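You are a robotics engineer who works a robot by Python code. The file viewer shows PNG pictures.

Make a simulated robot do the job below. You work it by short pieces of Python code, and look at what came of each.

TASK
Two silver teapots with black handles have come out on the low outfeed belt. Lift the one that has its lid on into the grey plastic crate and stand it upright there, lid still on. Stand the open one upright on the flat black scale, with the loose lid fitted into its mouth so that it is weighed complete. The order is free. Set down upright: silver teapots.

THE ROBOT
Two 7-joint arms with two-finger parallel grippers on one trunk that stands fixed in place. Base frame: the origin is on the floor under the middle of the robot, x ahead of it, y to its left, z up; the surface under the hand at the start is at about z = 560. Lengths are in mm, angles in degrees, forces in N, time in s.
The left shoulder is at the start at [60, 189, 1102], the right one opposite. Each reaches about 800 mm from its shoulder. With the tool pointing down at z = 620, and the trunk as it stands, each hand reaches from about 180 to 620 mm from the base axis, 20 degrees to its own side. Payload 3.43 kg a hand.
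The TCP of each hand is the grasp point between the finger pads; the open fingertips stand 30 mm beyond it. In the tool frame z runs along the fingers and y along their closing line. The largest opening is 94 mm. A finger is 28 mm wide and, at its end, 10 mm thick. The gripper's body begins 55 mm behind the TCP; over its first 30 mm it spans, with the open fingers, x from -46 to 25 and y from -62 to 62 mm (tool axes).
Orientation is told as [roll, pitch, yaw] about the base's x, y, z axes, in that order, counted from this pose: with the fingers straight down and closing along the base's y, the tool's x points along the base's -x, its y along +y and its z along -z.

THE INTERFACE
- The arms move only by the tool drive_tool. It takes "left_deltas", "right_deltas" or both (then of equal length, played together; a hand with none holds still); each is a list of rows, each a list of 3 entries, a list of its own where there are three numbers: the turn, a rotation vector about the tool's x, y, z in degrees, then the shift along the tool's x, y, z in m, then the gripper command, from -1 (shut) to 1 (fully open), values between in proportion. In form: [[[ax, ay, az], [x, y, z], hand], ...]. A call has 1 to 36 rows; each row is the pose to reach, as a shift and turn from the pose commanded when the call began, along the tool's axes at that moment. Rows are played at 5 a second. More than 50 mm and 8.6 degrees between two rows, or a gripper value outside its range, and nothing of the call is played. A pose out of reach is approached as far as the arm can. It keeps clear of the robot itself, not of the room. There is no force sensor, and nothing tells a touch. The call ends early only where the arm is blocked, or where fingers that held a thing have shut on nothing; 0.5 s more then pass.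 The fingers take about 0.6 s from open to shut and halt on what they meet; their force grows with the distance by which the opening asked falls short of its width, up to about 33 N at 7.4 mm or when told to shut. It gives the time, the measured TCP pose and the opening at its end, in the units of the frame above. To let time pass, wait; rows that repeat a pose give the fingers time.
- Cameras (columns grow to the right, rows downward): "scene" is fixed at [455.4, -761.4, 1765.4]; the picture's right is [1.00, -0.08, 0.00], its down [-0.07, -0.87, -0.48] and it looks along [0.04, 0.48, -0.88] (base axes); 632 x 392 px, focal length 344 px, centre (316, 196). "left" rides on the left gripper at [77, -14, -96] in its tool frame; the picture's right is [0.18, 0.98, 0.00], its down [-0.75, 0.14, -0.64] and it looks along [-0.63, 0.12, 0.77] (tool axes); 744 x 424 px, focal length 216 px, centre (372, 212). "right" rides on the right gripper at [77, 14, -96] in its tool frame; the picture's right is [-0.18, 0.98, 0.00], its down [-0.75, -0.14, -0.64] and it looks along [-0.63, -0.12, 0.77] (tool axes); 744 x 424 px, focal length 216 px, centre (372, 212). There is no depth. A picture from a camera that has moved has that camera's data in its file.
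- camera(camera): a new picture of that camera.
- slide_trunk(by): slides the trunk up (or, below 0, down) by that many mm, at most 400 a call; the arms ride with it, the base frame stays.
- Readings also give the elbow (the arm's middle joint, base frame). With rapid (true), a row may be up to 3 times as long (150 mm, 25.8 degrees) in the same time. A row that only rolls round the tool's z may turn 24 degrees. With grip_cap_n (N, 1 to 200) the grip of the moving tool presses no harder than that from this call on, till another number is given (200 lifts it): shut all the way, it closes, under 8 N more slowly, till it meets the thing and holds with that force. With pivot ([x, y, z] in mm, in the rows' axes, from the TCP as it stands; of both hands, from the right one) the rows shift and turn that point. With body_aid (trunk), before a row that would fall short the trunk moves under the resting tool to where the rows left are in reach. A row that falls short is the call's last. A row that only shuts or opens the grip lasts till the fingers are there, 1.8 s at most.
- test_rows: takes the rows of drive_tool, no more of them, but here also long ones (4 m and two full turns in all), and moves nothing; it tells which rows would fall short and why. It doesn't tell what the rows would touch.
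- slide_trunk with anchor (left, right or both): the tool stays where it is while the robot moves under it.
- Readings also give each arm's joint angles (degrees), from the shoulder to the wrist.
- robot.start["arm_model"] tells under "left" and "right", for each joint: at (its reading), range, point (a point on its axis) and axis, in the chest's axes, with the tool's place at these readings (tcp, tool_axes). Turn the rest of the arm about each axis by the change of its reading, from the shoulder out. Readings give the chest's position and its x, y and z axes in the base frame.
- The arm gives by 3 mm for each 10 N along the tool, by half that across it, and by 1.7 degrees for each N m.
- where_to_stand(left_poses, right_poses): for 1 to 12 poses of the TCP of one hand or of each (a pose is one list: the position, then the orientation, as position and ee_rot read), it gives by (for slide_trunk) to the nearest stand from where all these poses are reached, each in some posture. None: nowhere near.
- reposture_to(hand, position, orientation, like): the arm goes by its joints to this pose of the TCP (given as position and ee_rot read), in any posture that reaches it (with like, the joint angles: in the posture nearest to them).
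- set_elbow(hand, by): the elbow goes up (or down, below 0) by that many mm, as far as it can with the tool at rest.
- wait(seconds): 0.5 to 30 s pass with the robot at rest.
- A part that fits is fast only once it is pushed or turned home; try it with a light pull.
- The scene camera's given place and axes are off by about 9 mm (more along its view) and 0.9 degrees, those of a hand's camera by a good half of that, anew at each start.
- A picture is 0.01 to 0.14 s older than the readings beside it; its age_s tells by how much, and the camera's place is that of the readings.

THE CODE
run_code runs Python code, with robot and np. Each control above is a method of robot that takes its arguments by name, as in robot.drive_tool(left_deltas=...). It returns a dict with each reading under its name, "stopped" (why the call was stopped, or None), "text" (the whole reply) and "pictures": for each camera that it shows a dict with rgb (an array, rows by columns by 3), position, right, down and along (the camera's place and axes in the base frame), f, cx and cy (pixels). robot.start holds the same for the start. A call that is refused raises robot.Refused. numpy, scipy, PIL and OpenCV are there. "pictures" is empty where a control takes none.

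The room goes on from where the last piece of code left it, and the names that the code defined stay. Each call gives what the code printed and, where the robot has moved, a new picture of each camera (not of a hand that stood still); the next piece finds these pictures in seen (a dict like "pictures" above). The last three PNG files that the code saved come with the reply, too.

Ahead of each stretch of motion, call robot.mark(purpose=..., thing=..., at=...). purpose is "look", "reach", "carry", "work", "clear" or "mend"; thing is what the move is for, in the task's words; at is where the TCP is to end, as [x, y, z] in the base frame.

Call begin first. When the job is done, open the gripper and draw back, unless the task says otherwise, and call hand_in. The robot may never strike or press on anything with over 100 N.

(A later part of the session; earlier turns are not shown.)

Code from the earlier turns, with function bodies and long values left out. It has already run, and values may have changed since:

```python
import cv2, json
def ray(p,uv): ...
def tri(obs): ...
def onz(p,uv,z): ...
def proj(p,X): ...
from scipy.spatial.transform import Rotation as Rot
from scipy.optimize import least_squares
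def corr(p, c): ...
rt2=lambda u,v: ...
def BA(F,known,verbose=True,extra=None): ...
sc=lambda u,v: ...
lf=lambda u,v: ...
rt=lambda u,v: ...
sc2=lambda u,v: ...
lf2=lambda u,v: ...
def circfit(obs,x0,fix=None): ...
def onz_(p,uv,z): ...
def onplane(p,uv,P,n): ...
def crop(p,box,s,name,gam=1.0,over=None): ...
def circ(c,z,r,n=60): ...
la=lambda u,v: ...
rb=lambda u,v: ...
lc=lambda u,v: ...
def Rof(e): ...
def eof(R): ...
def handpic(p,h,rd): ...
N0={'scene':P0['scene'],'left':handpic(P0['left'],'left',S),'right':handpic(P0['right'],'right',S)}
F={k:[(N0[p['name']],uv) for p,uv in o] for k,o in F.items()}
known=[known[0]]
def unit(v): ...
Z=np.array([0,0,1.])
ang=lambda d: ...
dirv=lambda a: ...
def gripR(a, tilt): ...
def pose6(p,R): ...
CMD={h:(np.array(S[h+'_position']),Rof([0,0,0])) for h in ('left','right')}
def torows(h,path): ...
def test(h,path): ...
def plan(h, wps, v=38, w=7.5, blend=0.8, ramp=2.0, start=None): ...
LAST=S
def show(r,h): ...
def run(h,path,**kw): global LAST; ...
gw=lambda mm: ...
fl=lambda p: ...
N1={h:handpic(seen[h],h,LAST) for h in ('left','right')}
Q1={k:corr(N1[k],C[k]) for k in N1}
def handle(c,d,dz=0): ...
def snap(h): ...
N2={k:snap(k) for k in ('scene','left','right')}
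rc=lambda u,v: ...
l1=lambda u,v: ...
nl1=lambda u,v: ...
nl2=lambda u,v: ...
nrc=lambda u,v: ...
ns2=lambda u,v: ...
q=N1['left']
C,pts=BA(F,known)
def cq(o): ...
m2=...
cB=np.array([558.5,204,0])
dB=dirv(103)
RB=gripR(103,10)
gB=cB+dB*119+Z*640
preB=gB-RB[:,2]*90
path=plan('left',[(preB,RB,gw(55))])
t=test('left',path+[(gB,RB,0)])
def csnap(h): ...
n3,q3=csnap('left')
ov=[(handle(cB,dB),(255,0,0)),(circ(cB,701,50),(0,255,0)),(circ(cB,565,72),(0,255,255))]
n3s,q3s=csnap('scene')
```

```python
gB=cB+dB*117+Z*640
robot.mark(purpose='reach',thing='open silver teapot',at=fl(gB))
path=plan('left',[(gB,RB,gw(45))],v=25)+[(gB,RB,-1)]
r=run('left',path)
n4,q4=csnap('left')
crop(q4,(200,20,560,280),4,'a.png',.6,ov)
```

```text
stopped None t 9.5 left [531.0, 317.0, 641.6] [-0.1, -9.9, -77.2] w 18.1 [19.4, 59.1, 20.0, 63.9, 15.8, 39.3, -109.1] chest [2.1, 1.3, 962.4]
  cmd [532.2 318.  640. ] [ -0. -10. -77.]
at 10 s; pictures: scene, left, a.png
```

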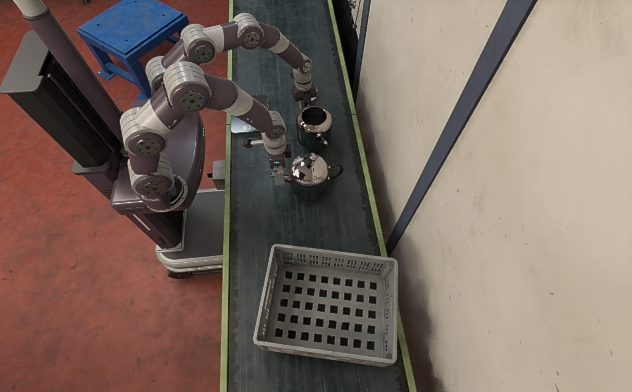

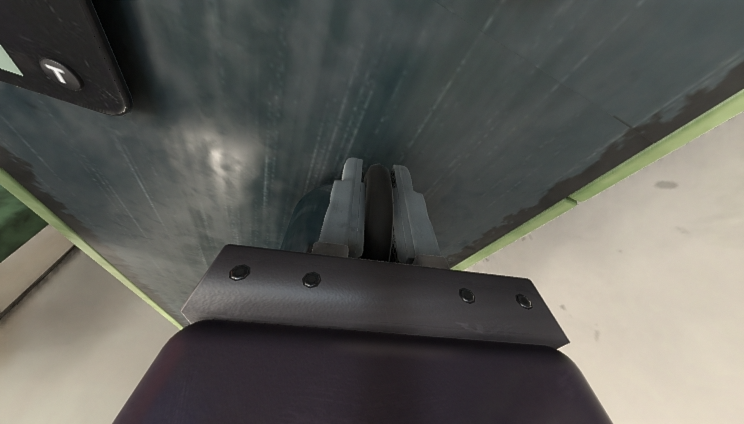

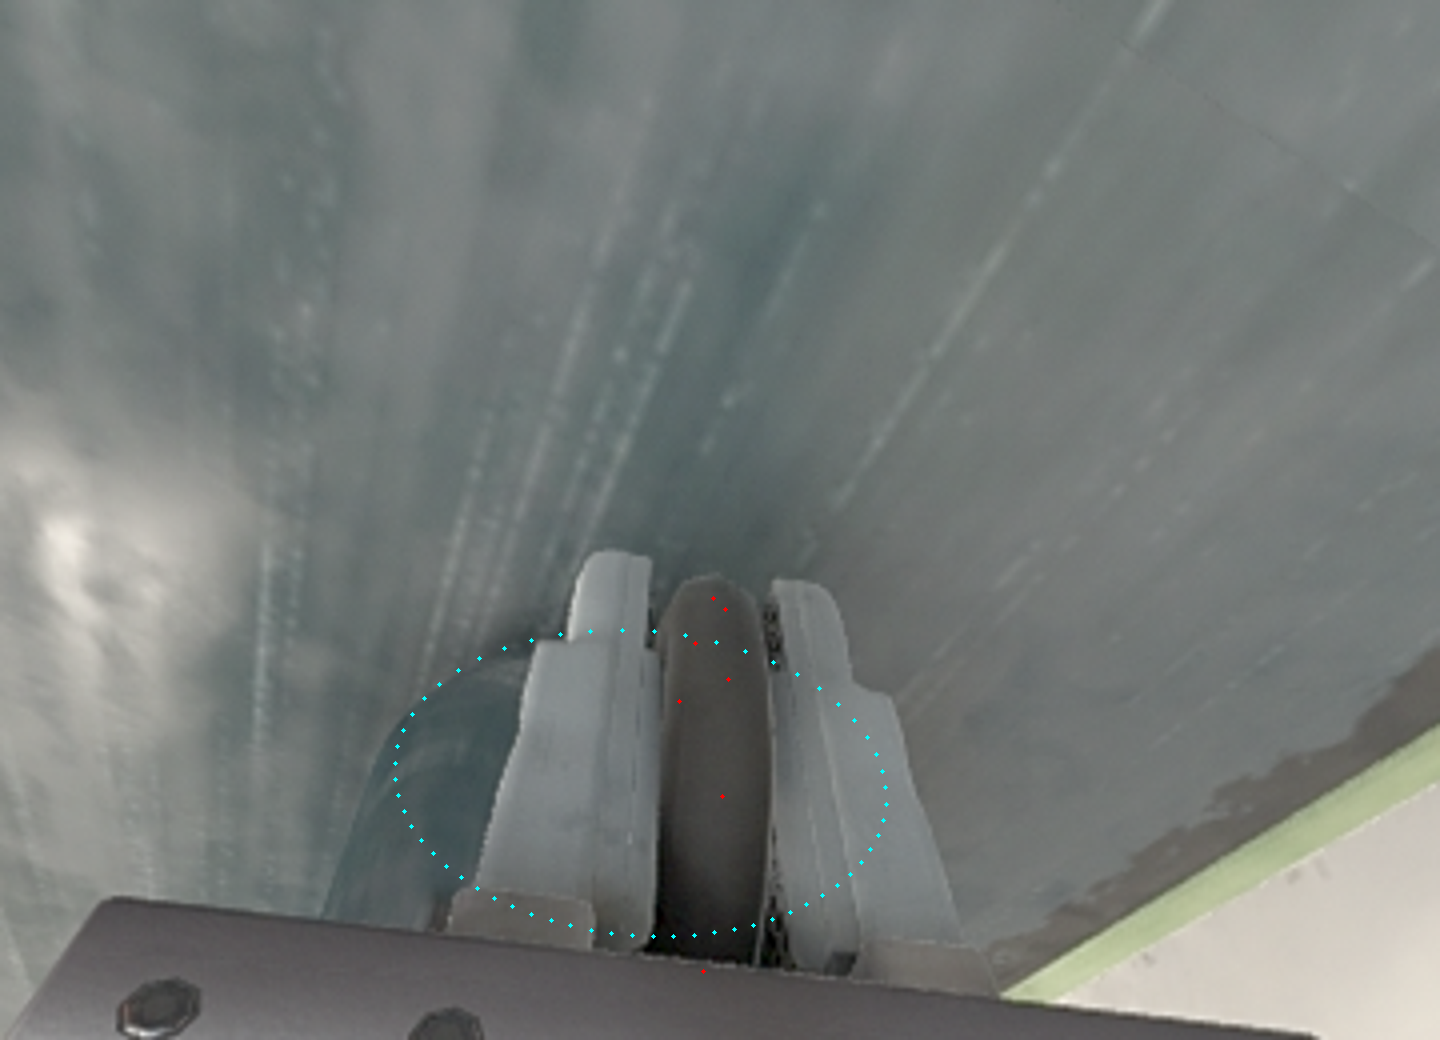

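```python
cS=np.array([280,378,0.])
gS=cS+dB*117+Z*659
robot.mark(purpose='carry',thing='open silver teapot',at=fl(gS))
path=plan('left',[(gB+Z*60,RB,-1)],v=18)
r=run('left',path)
n5,q5=csnap('left')
ov5=[(handle(cB,dB,60),(255,0,0)),(circ(cB,761,50),(0,255,0)),(circ(cB,625,72),(0,255,255)),(np.array([586,66,757]),(255,255,0))]
crop(q5,(200,20,560,280),4,'a.png',.6,ov5)
n5s,q5s=csnap('scene');crop(q5s,(220,30,380,210),6,'b.png',.7,ov5)
n5r,q5r=csnap('right');crop(q5r,(460,70,744,320),4,'c.png',.7,ov5)
```

```text
stopped None t 11.3 left [531.5, 318.2, 700.9] [0.0, -9.7, -77.3] w 18.0 [19.4, 50.7, 19.2, 68.6, 14.3, 43.4, -107.1] chest [1.0, 0.0, 961.8]
  cmd [532.2 318.  700. ] [ -0. -10. -77.]
at 11 s; pictures: scene, left, a.png, b.png, c.png
```

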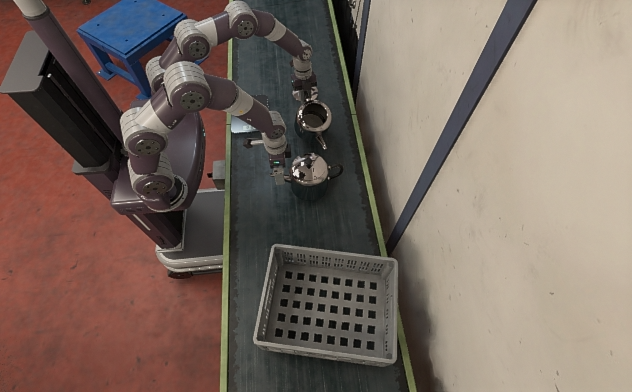

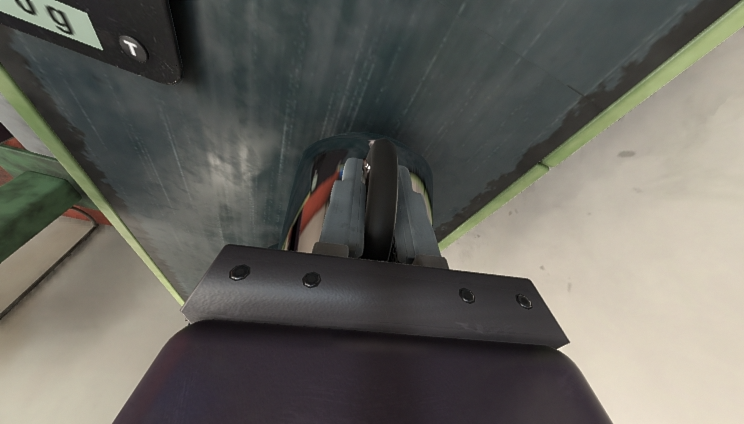

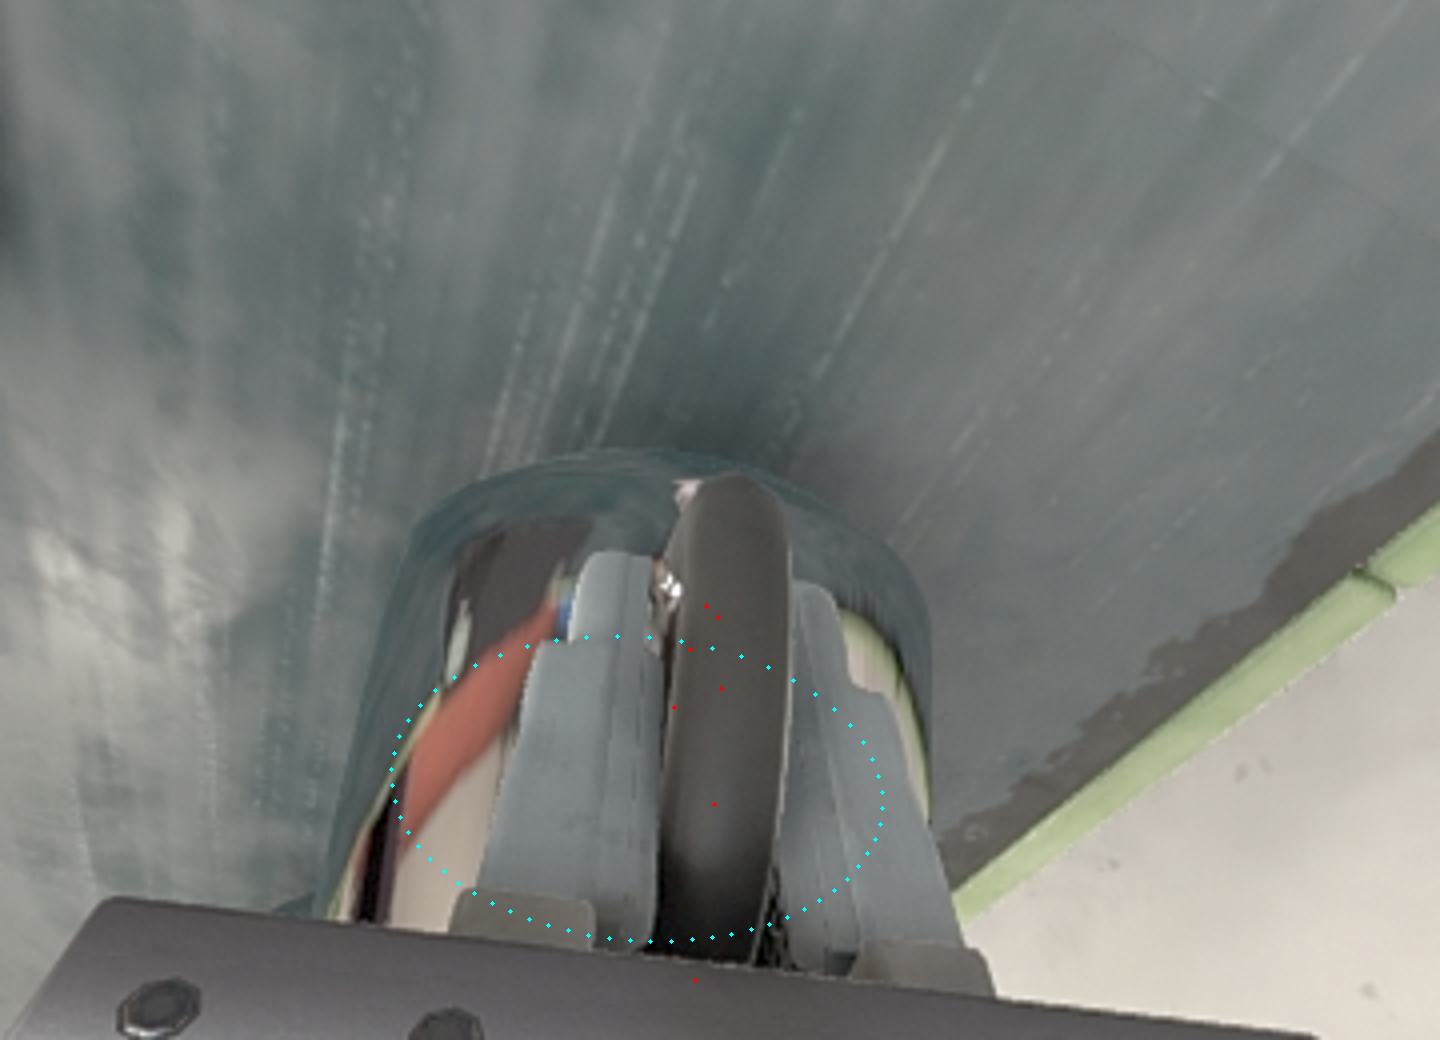

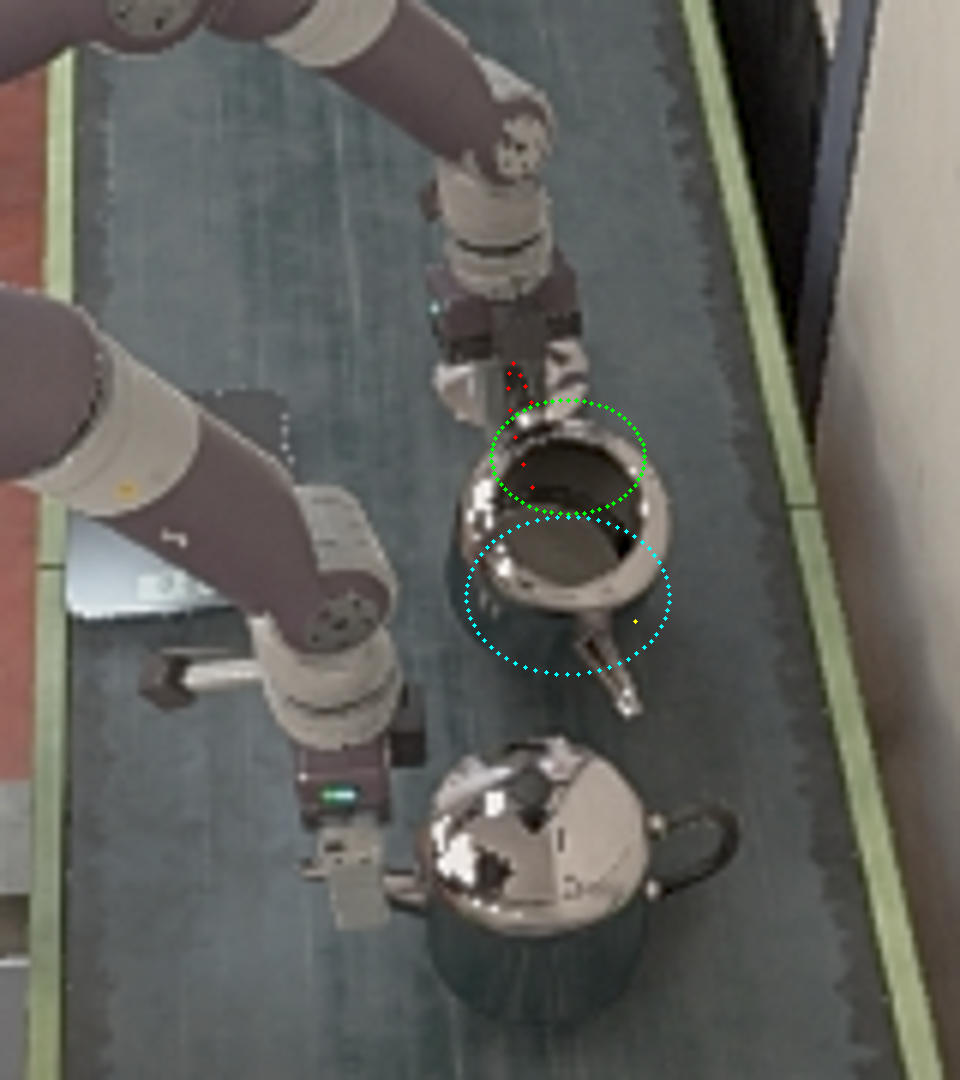

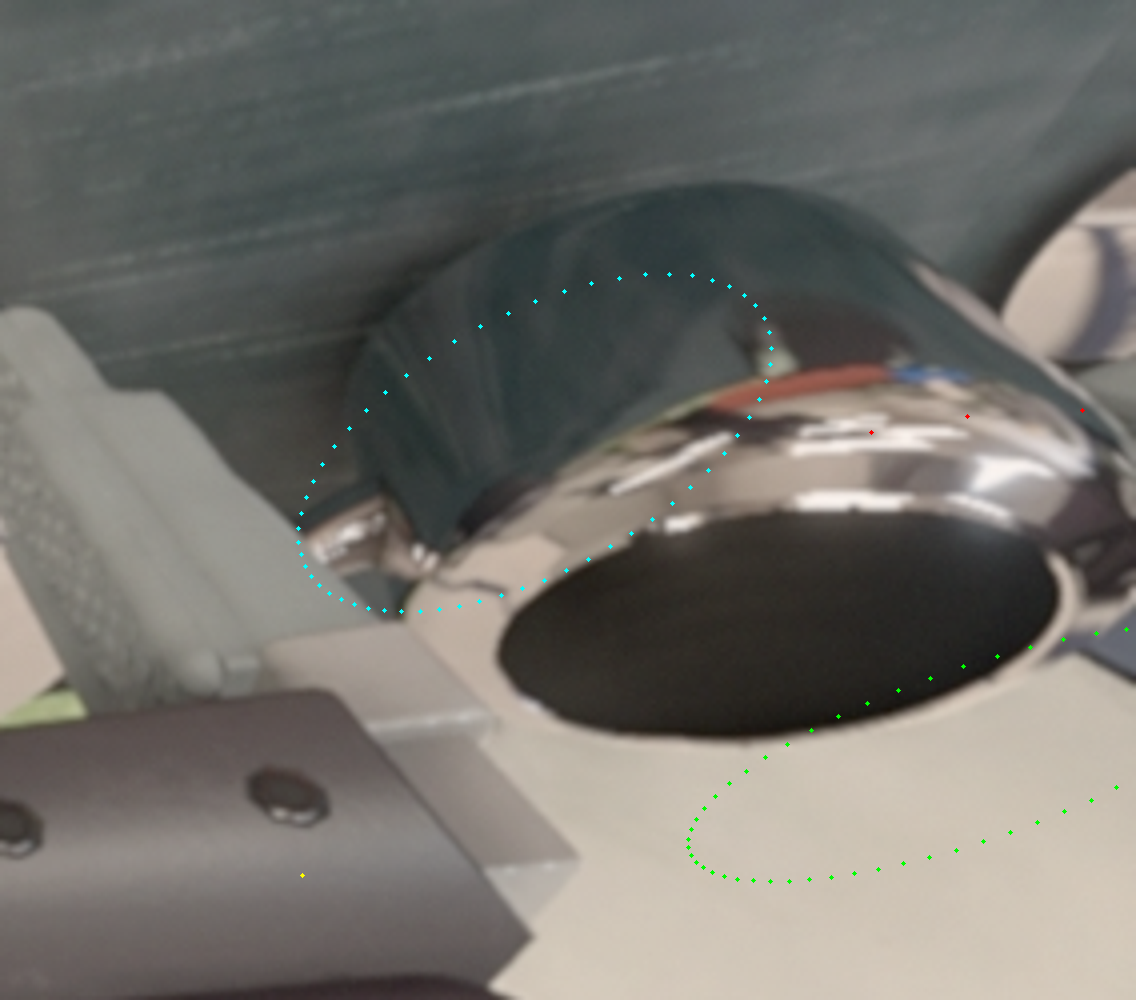

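```python
r5=lambda u,v:(q5r,(460+u/4,70+v/4))
s5=lambda u,v:(q5s,(220+u/6,30+v/6))
m5=[r5(498,655),r5(540,595),r5(650,537),r5(780,512),r5(900,510),r5(1010,533),r5(1057,595),r5(1020,660),r5(900,715),r5(750,737),r5(600,727),r5(525,695),s5(494,510),s5(641,510),s5(567,440),s5(567,586)]
nB=np.cross(Z,dB)
def fit3(obs,c0,extra=None,r=49.5):
    def res(x):
        R=Rot.from_rotvec(np.radians(x[3])*nB+np.radians(x[4])*dB).as_matrix();n=R@Z
        out=[np.linalg.norm(onplane(p,uv,x[:3],n)-x[:3])-r for p,uv in obs]
        if extra: out+=list(extra(x[:3],R))
        return out
    s=least_squares(res,list(c0)+[-10,0]);return s.x,s.fun.round(1)
x0,f0=fit3(m2,[558,204,701]);print('before',x0.round(1),f0)
x1,f1=fit3(m5,[558,190,720]);print('now',x1.round(1),f1)
x2,f2=fit3(m5,[558,190,720],lambda c,R:3*(proj(q5s,c+R@(-dB*143-Z*4))-s5(629,709)[1]));print('now+spout',x2.round(1),f2)
for xa,xb in ((x0,x1),(np.array([558.5,205,701,0,0]),x2)):
    th=np.radians(-(xb[3]-xa[3]))
    a=np.array([(xa[:3]-cB)@dB,xa[2]]);b=np.array([(xb[:3]-cB)@dB,xb[2]-60])
    M=np.array([[np.cos(th),-np.sin(th)],[np.sin(th),np.cos(th)]])
    pv=np.linalg.solve(np.eye(2)-M,b-M@a);print('theta',np.degrees(th),'pivot',pv,'front edge',pv+M@(np.array([-65,560])-pv)+[0,60])
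```

```text
before [5.572e+02 2.070e+02 7.017e+02 1.000e+00 4.000e-01] [ 2.6  0.4  0.6 -1.7  0.5  1.4  1.8  1.  -1.8 -0.8 -0.4  0.8  1.6  1.6]
now [ 5.570e+02  1.991e+02  7.145e+02 -2.310e+01 -1.000e-01] [ 1.  -1.4 -0.2 -0.1  0.8  1.9  0.6  0.8  0.4 -1.1  0.1  0.6 -0.9  1.4
  0.3  2.5]
now+spout [ 5.571e+02  1.995e+02  7.145e+02 -2.280e+01 -3.000e-01] [ 1.3 -1.  -0.1 -0.1  0.6  1.6  0.6  0.9  0.5 -1.1  0.   0.7 -0.8  1.3
  0.1  2.8  0.3  1.7]
theta 24.112364916739992 pivot [109.73990135 660.1321416 ] front edge [ -8.84652243 557.35088039]
theta 22.813286881153886 pivot [113.75963085 665.24416935] front edge [-10.2099632  558.92255152]
at 11 s; pictures: none, as the robot has not moved
```

```python
PV=np.array([-9,0,-22.])   # pivot in tool frame
def hold(c,a,tilt,zp,rp=112,g=-1,pv=None):
    R=gripR(a,tilt);pv=PV if pv is None else pv
    return (c*[1,1,0]+dirv(a)*rp+Z*zp-R@pv,R,g)
print(hold(cB,103,10,723)[0],CMD['left'][0])
def ease(n,ramp=2.):
    k=np.arange(n)+.5;sp=np.minimum(1,np.minimum(k,n-k)/ramp);return np.cumsum(sp)/sp.sum()
path=[hold(cB,103+32*s,10+34*s,723+10*s) for s in ease(10)]
t=test('left',path+[hold(cS,150,44,733),hold(cS,150,44,680)]);print(t)
robot.mark(purpose='mend',thing='open silver teapot',at=fl(path[-1][0]))
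if 'every row' in t: r=run('left',path)
def potov(c,a,dz):
    d=dirv(a)
    return [(handle(c,d,dz),(255,0,0)),(circ(c,701+dz,50),(0,255,0)),(circ(c,565+dz,72),(0,255,255)),(c*[1,1,0]-d*143+Z*(697+dz),(255,255,0))]
ov6=potov(cB,135,70)
n6,q6=csnap('left');crop(q6,(200,20,560,280),4,'a.png',.6,ov6)
n6s,q6s=csnap('scene');crop(q6s,(220,30,380,210),6,'b.png',.7,ov6)
n6r,q6r=csnap('right');crop(q6r,(460,70,744,320),4,'c.png',.7,ov6)
```

```text
[532.17105153 318.04320511 699.77139583] [532.18072664 318.00129758 700.        ]
every row is in reach
stopped None t 14.4 left [485.4, 276.1, 711.8] [-0.2, -44.0, -45.0] w 17.8 [30.2, 31.4, 44.7, 83.0, 82.3, 42.7, -149.5] chest [0.8, 0.1, 961.8]
  cmd [485.5 277.  710.9] [  0. -44. -45.]
at 14 s; pictures: scene, left, a.png, b.png, c.png
```

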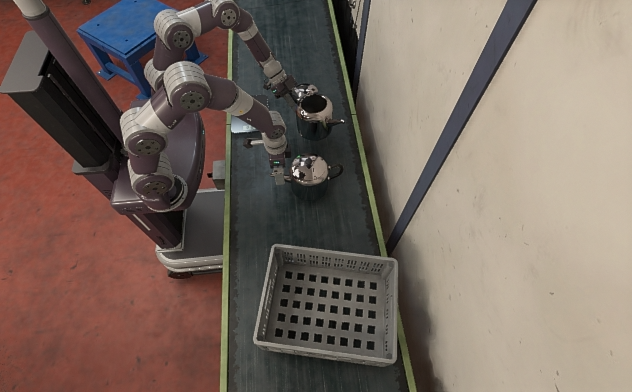

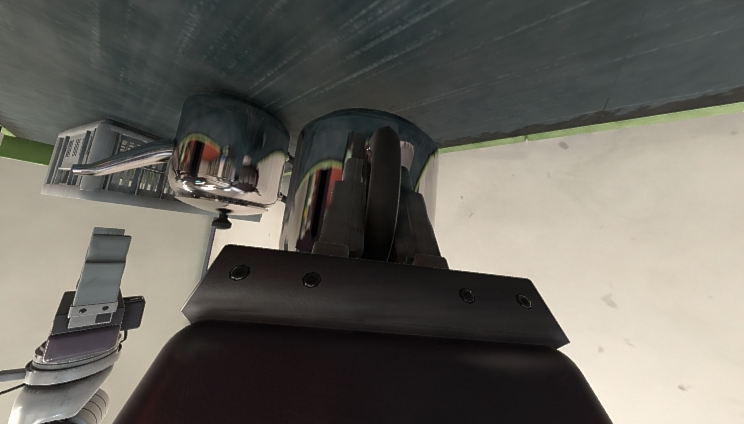

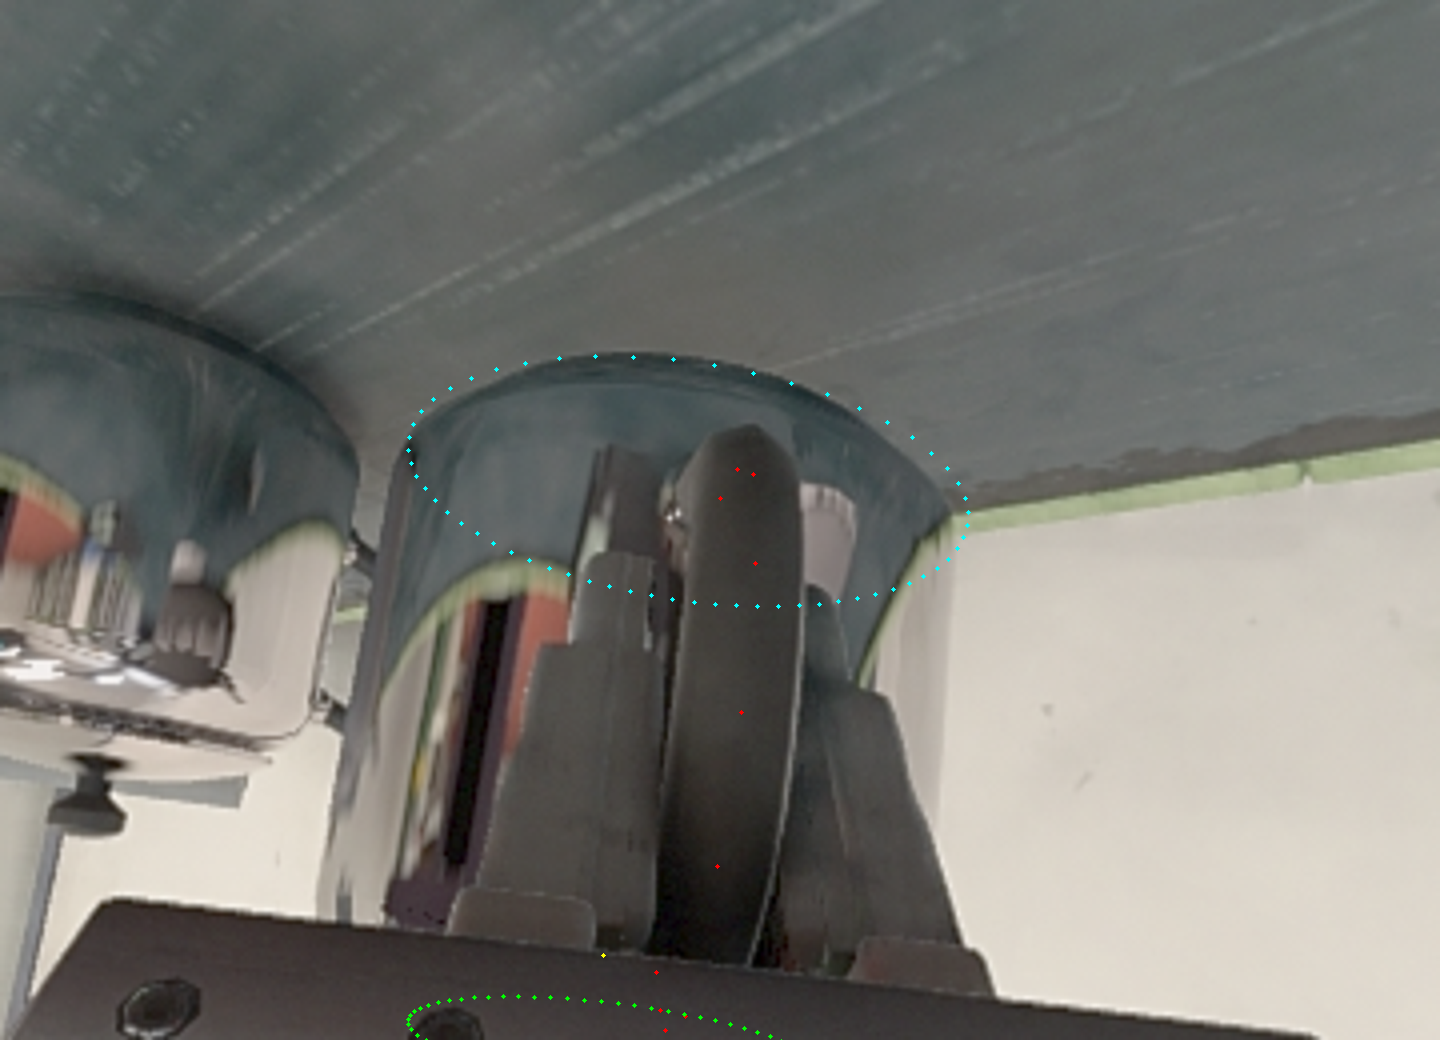

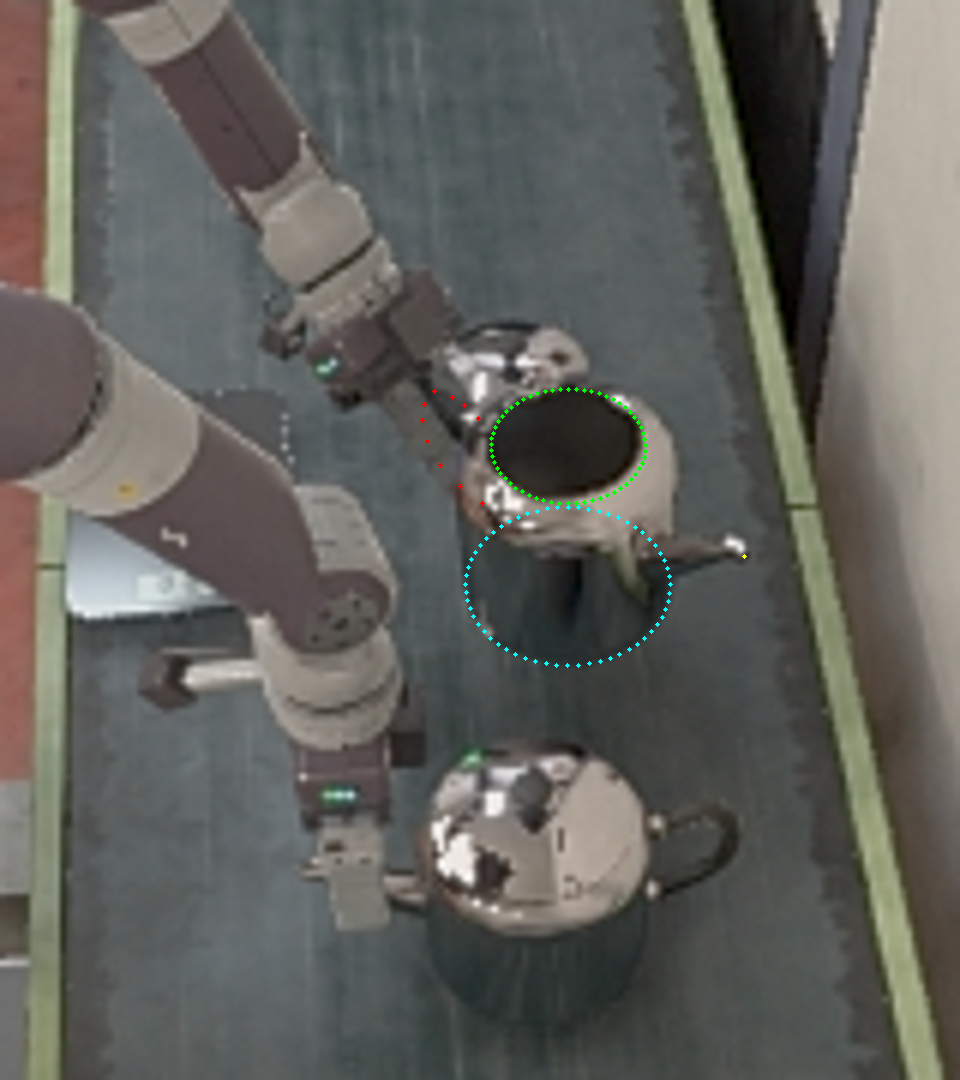

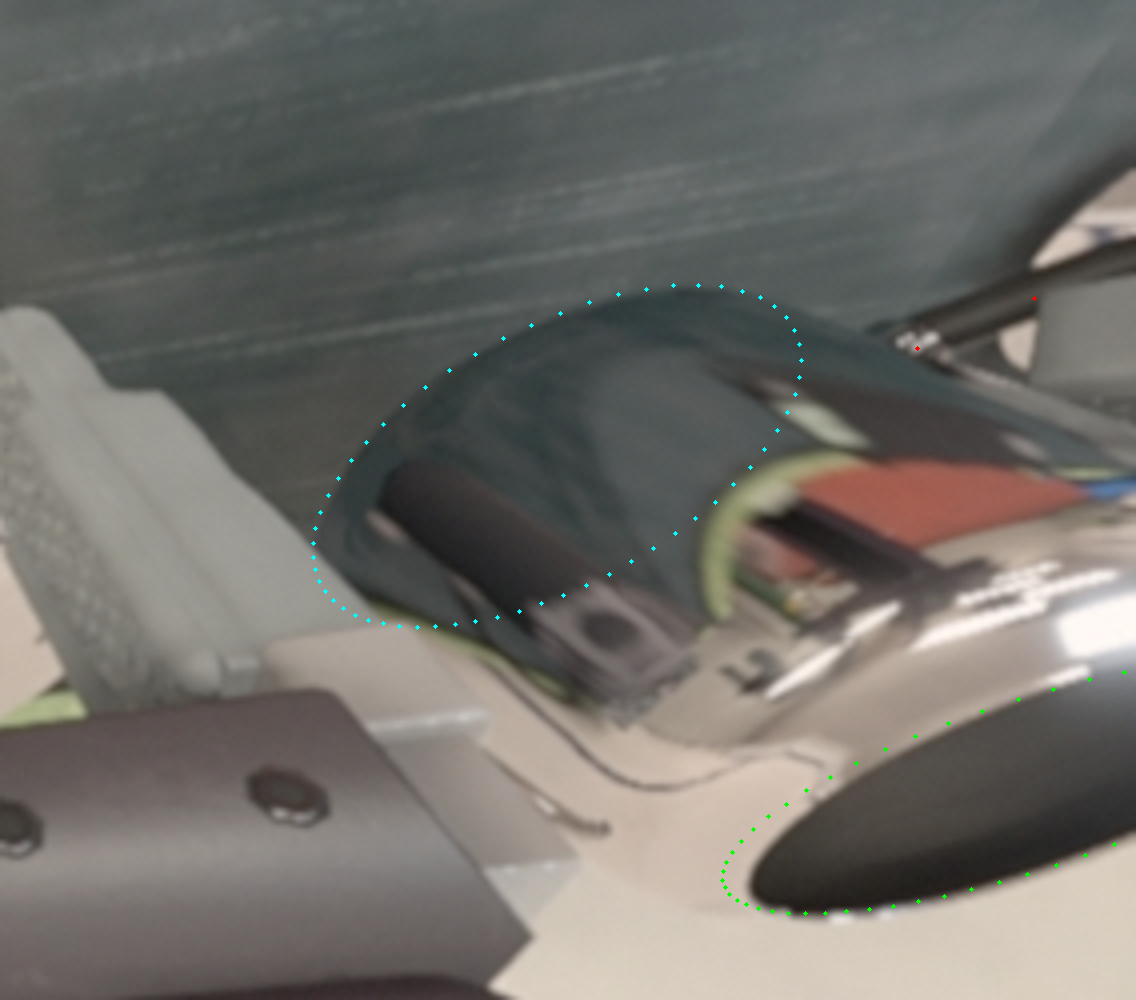

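```python
from scipy.ndimage import map_coordinates,gaussian_filter
def ortho(p,xr,yr,z,st=1.5):
    X,Y=np.meshgrid(np.arange(*xr,st),np.arange(*yr,st))
    uv=proj(p,np.stack([X,Y,np.full_like(X,z)],-1))
    return map_coordinates(p['rgb'].mean(2),[uv[...,1]-.5,uv[...,0]-.5],order=1)
def height(pa,pb,xr,yr,zs):
    sc_=[]
    for z in zs:
        a,b=[ortho(p,xr,yr,z) for p in (pa,pb)]
        a=gaussian_filter(a,.8)-gaussian_filter(a,5);b=gaussian_filter(b,.8)-gaussian_filter(b,5)
        sc_.append((a*b).sum()/np.sqrt((a*a).sum()*(b*b).sum()))
    i=np.argmax(sc_);return zs[i],round(sc_[i],2)
q0=corr(N0['left'],C['left']);q1=corr(N1['left'],C['left'])
zs=np.arange(540,590,.5)
print('belt',height(q0,q1,(385,420),(320,400),zs),height(q1,q3,(400,470),(220,340),zs),height(q1,q4,(420,500),(290,380),zs),height(q3,q4,(420,500),(290,380),zs))
print('scale',height(q0,q1,(240,345),(266,300),zs),height(q0,q3,(260,345),(266,295),zs),height(q1,q4,(305,345),(268,298),zs))
robot.mark(purpose='carry',thing='open silver teapot',at=fl(hold(cS,150,43,682)[0]))
path=plan('left',[hold(cS+np.array([15,-9,0]),150,43,728),hold(cS,150,43,696)+(14,)],v=30,ramp=2.5)
t=test('left',path);print(len(path),t)
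if 'every row' in t: r=run('left',path)
ov7=potov(cS,150,33)
n7,q7=csnap('left');crop(q7,(150,20,600,280),3,'a.png',.6,ov7)
n7s,q7s=csnap('scene');crop(q7s,(170,20,330,170),6,'b.png',.7,ov7)
```

```text
belt (np.float64(557.0), np.float64(0.96)) (np.float64(544.5), np.float64(0.29)) (np.float64(552.5), np.float64(0.34)) (np.float64(565.0), np.float64(0.12))
scale (np.float64(576.0), np.float64(0.97)) (np.float64(579.0), np.float64(0.62)) (np.float64(577.0), np.float64(0.62))
16 every row is in reach
stopped None t 17.9 left [188.4, 428.3, 675.4] [-0.3, -42.9, -29.7] w 17.8 [88.7, 30.7, 50.1, 92.6, 55.5, 46.5, -171.8] chest [0.8, 1.0, 963.7]
  cmd [190.3 429.8 673.8] [  0. -43. -30.]
at 18 s; pictures: scene, left, a.png, b.png
```

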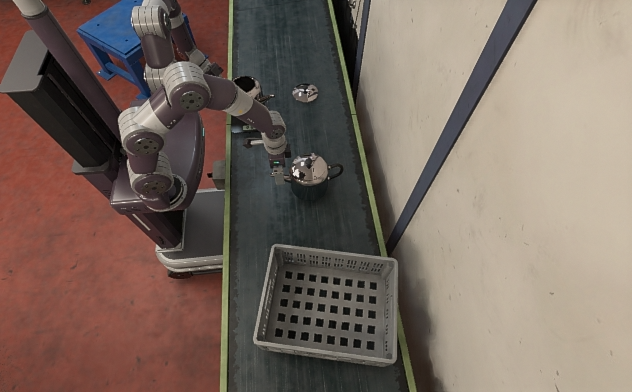

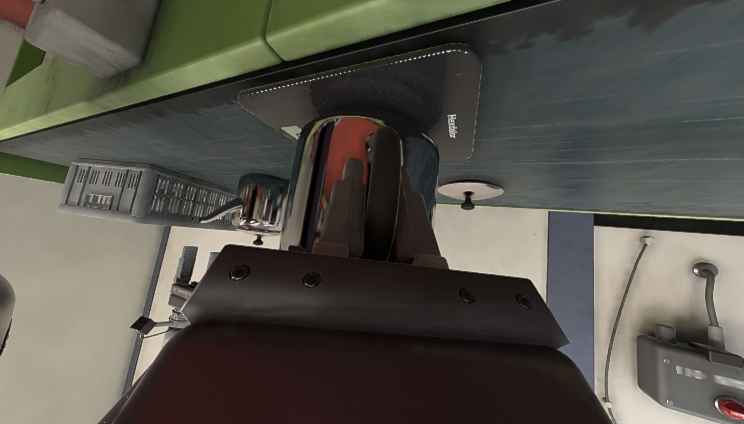

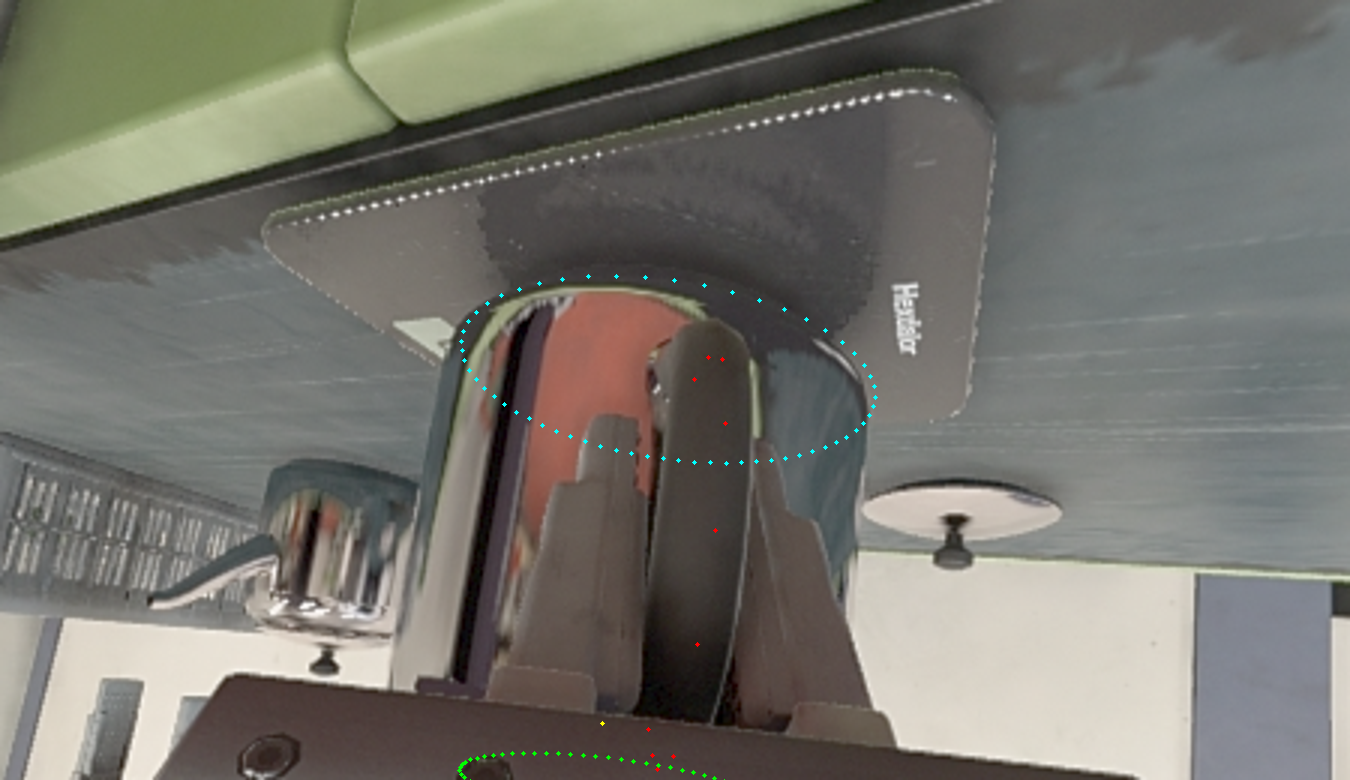

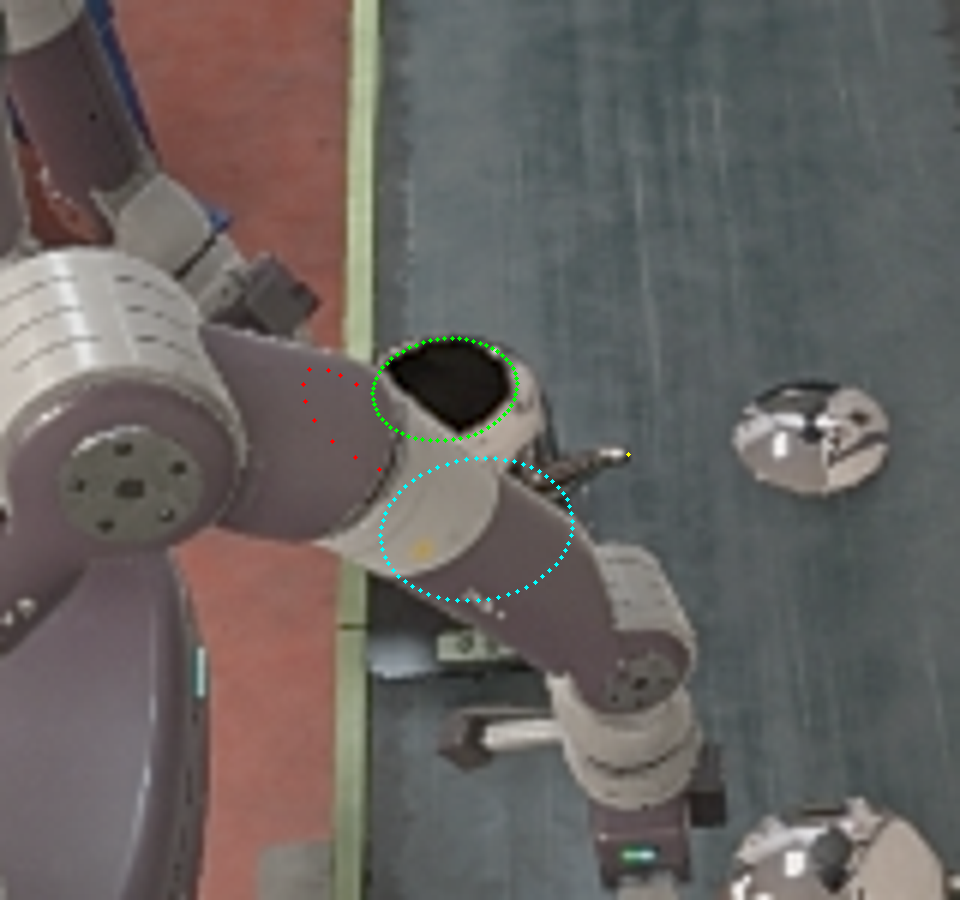

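```python
cS=np.array([282,377,0.])
end=hold(cS,152,43,680)
robot.mark(purpose='carry',thing='open silver teapot',at=fl(end[0]))
path=plan('left',[end],v=8,ramp=1.5)
t=test('left',path);print(len(path),t)
if 'every row' in t: r=run('left',path)
ov8=potov(cS,152,19.5)
n8,q8=csnap('left');crop(q8,(220,30,520,230),5,'a.png',.6)
n8s,q8s=csnap('scene');crop(q8s,(200,50,330,150),9,'b.png',.7,ov8)
crop(q7,(430,170,510,220),16,'c.png',.7)
```

```text
4 every row is in reach
stopped None t 19.0 left [187.8, 425.9, 666.1] [0.1, -43.9, -28.1] w 17.8 [89.6, 28.6, 56.3, 88.3, 56.7, 47.4, -171.9] chest [-0.4, 0.9, 958.1]
  cmd [190.5 425.6 657.8] [  0. -43. -28.]
at 19 s; pictures: scene, left, a.png, b.png, c.png
```

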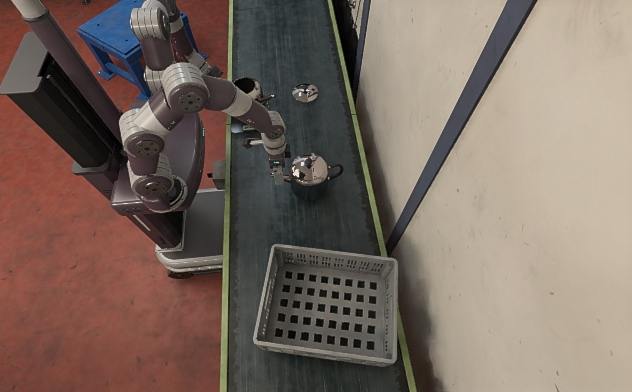

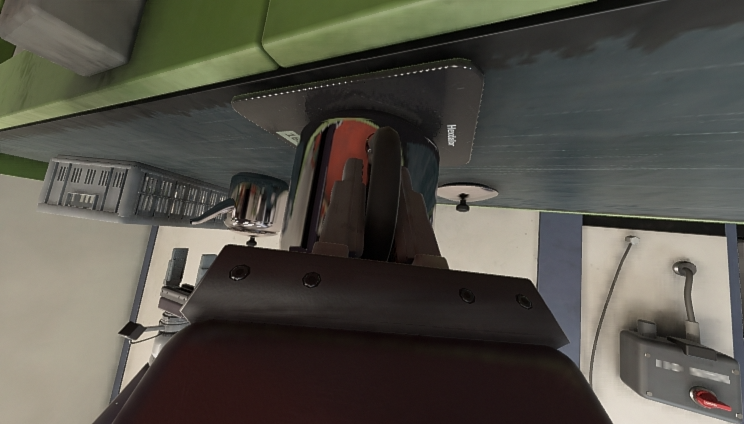

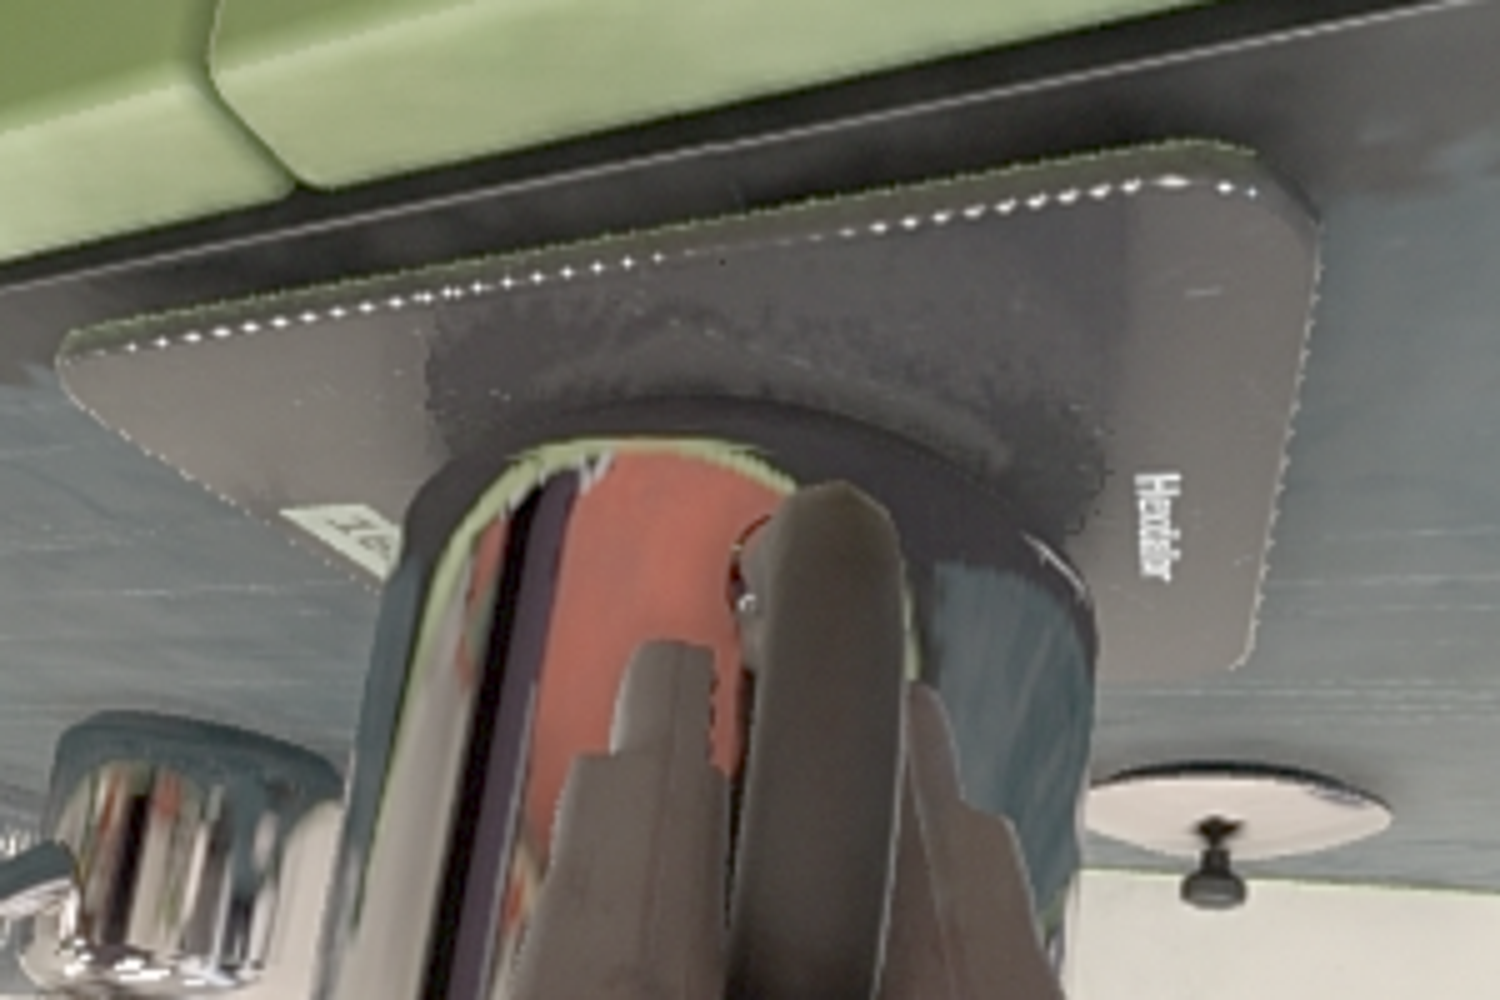

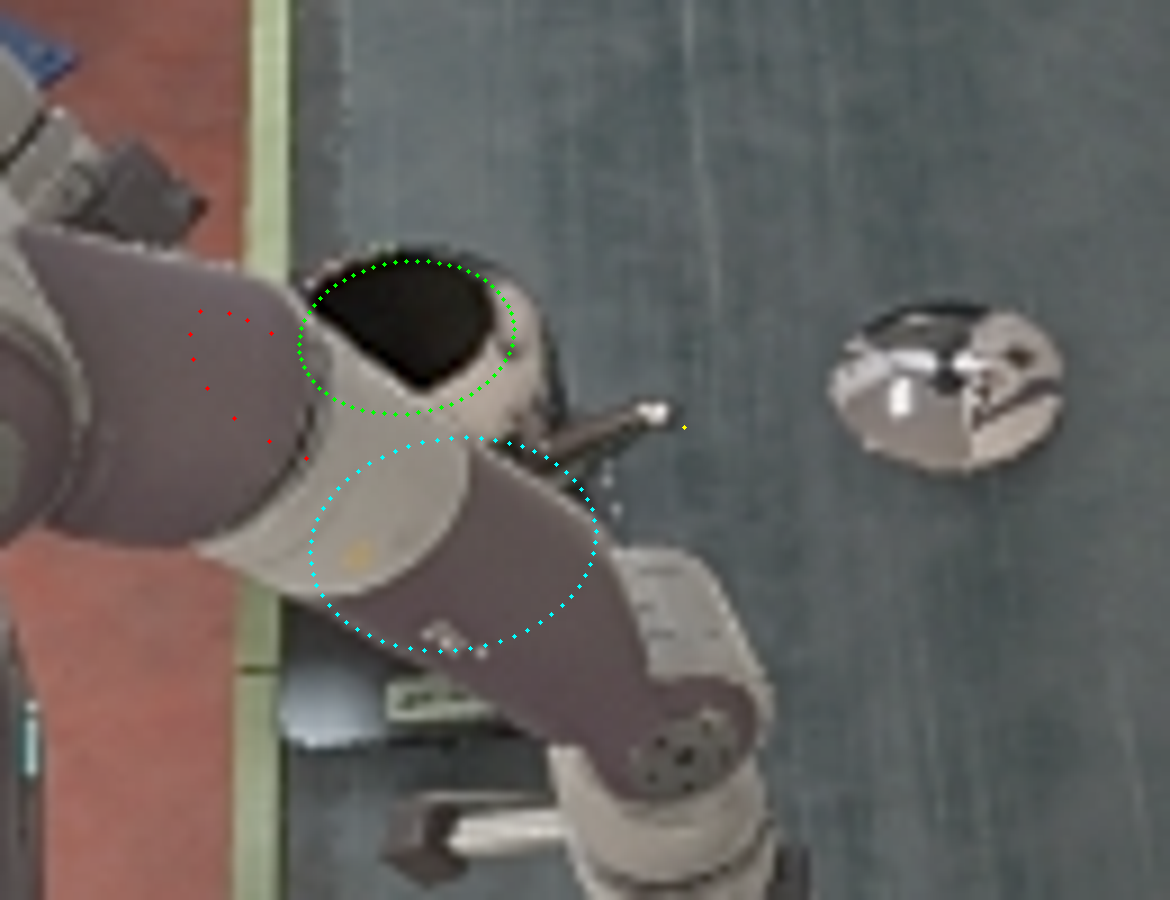

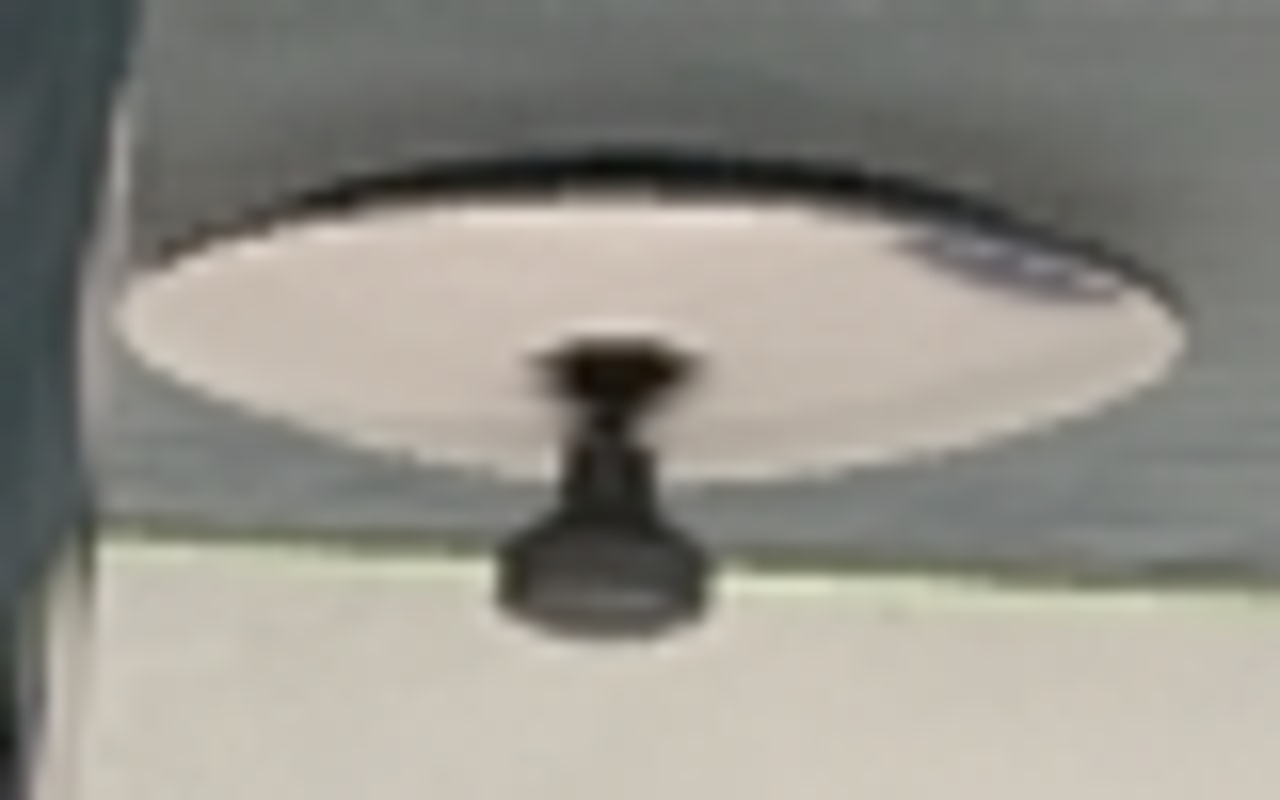

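```python
rel=hold(cS+np.array([-1,0,0]),152,41.5,685.5)
over=(np.array([285,400,825.]),gripR(195,10),gw(80))
robot.mark(purpose='clear',thing='open silver teapot',at=fl(over[0]))
p1=[rel,(rel[0],rel[1],gw(55))]
p2=plan('left',[(rel[0]+dirv(152)*22+Z*28,gripR(154,37),gw(55),20),(rel[0]+dirv(152)*15+Z*115,gripR(160,22),gw(60),32),over],start=p1[-1],v=36)
path=p1+p2
t=test('left',path);print(len(path),t)
if 'every row' in t: r=run('left',path)
n9,q9=csnap('left');crop(q9,(200,20,520,260),5,'a.png',.7,potov(cS,152,19.5))
n9s,q9s=csnap('scene');crop(q9s,(200,50,330,150),9,'b.png',.7,ov8)
```

```text
14 every row is in reach
stopped None t 23.2 left [284.9, 398.9, 825.6] [-0.2, -10.0, 15.1] w 79.1 [46.9, 8.0, 16.4, 127.8, 15.7, 20.1, -46.2] chest [0.7, 2.3, 964.4]
  cmd [285. 400. 825.] [  0. -10.  15.]
at 23 s; pictures: scene, left, a.png, b.png
```

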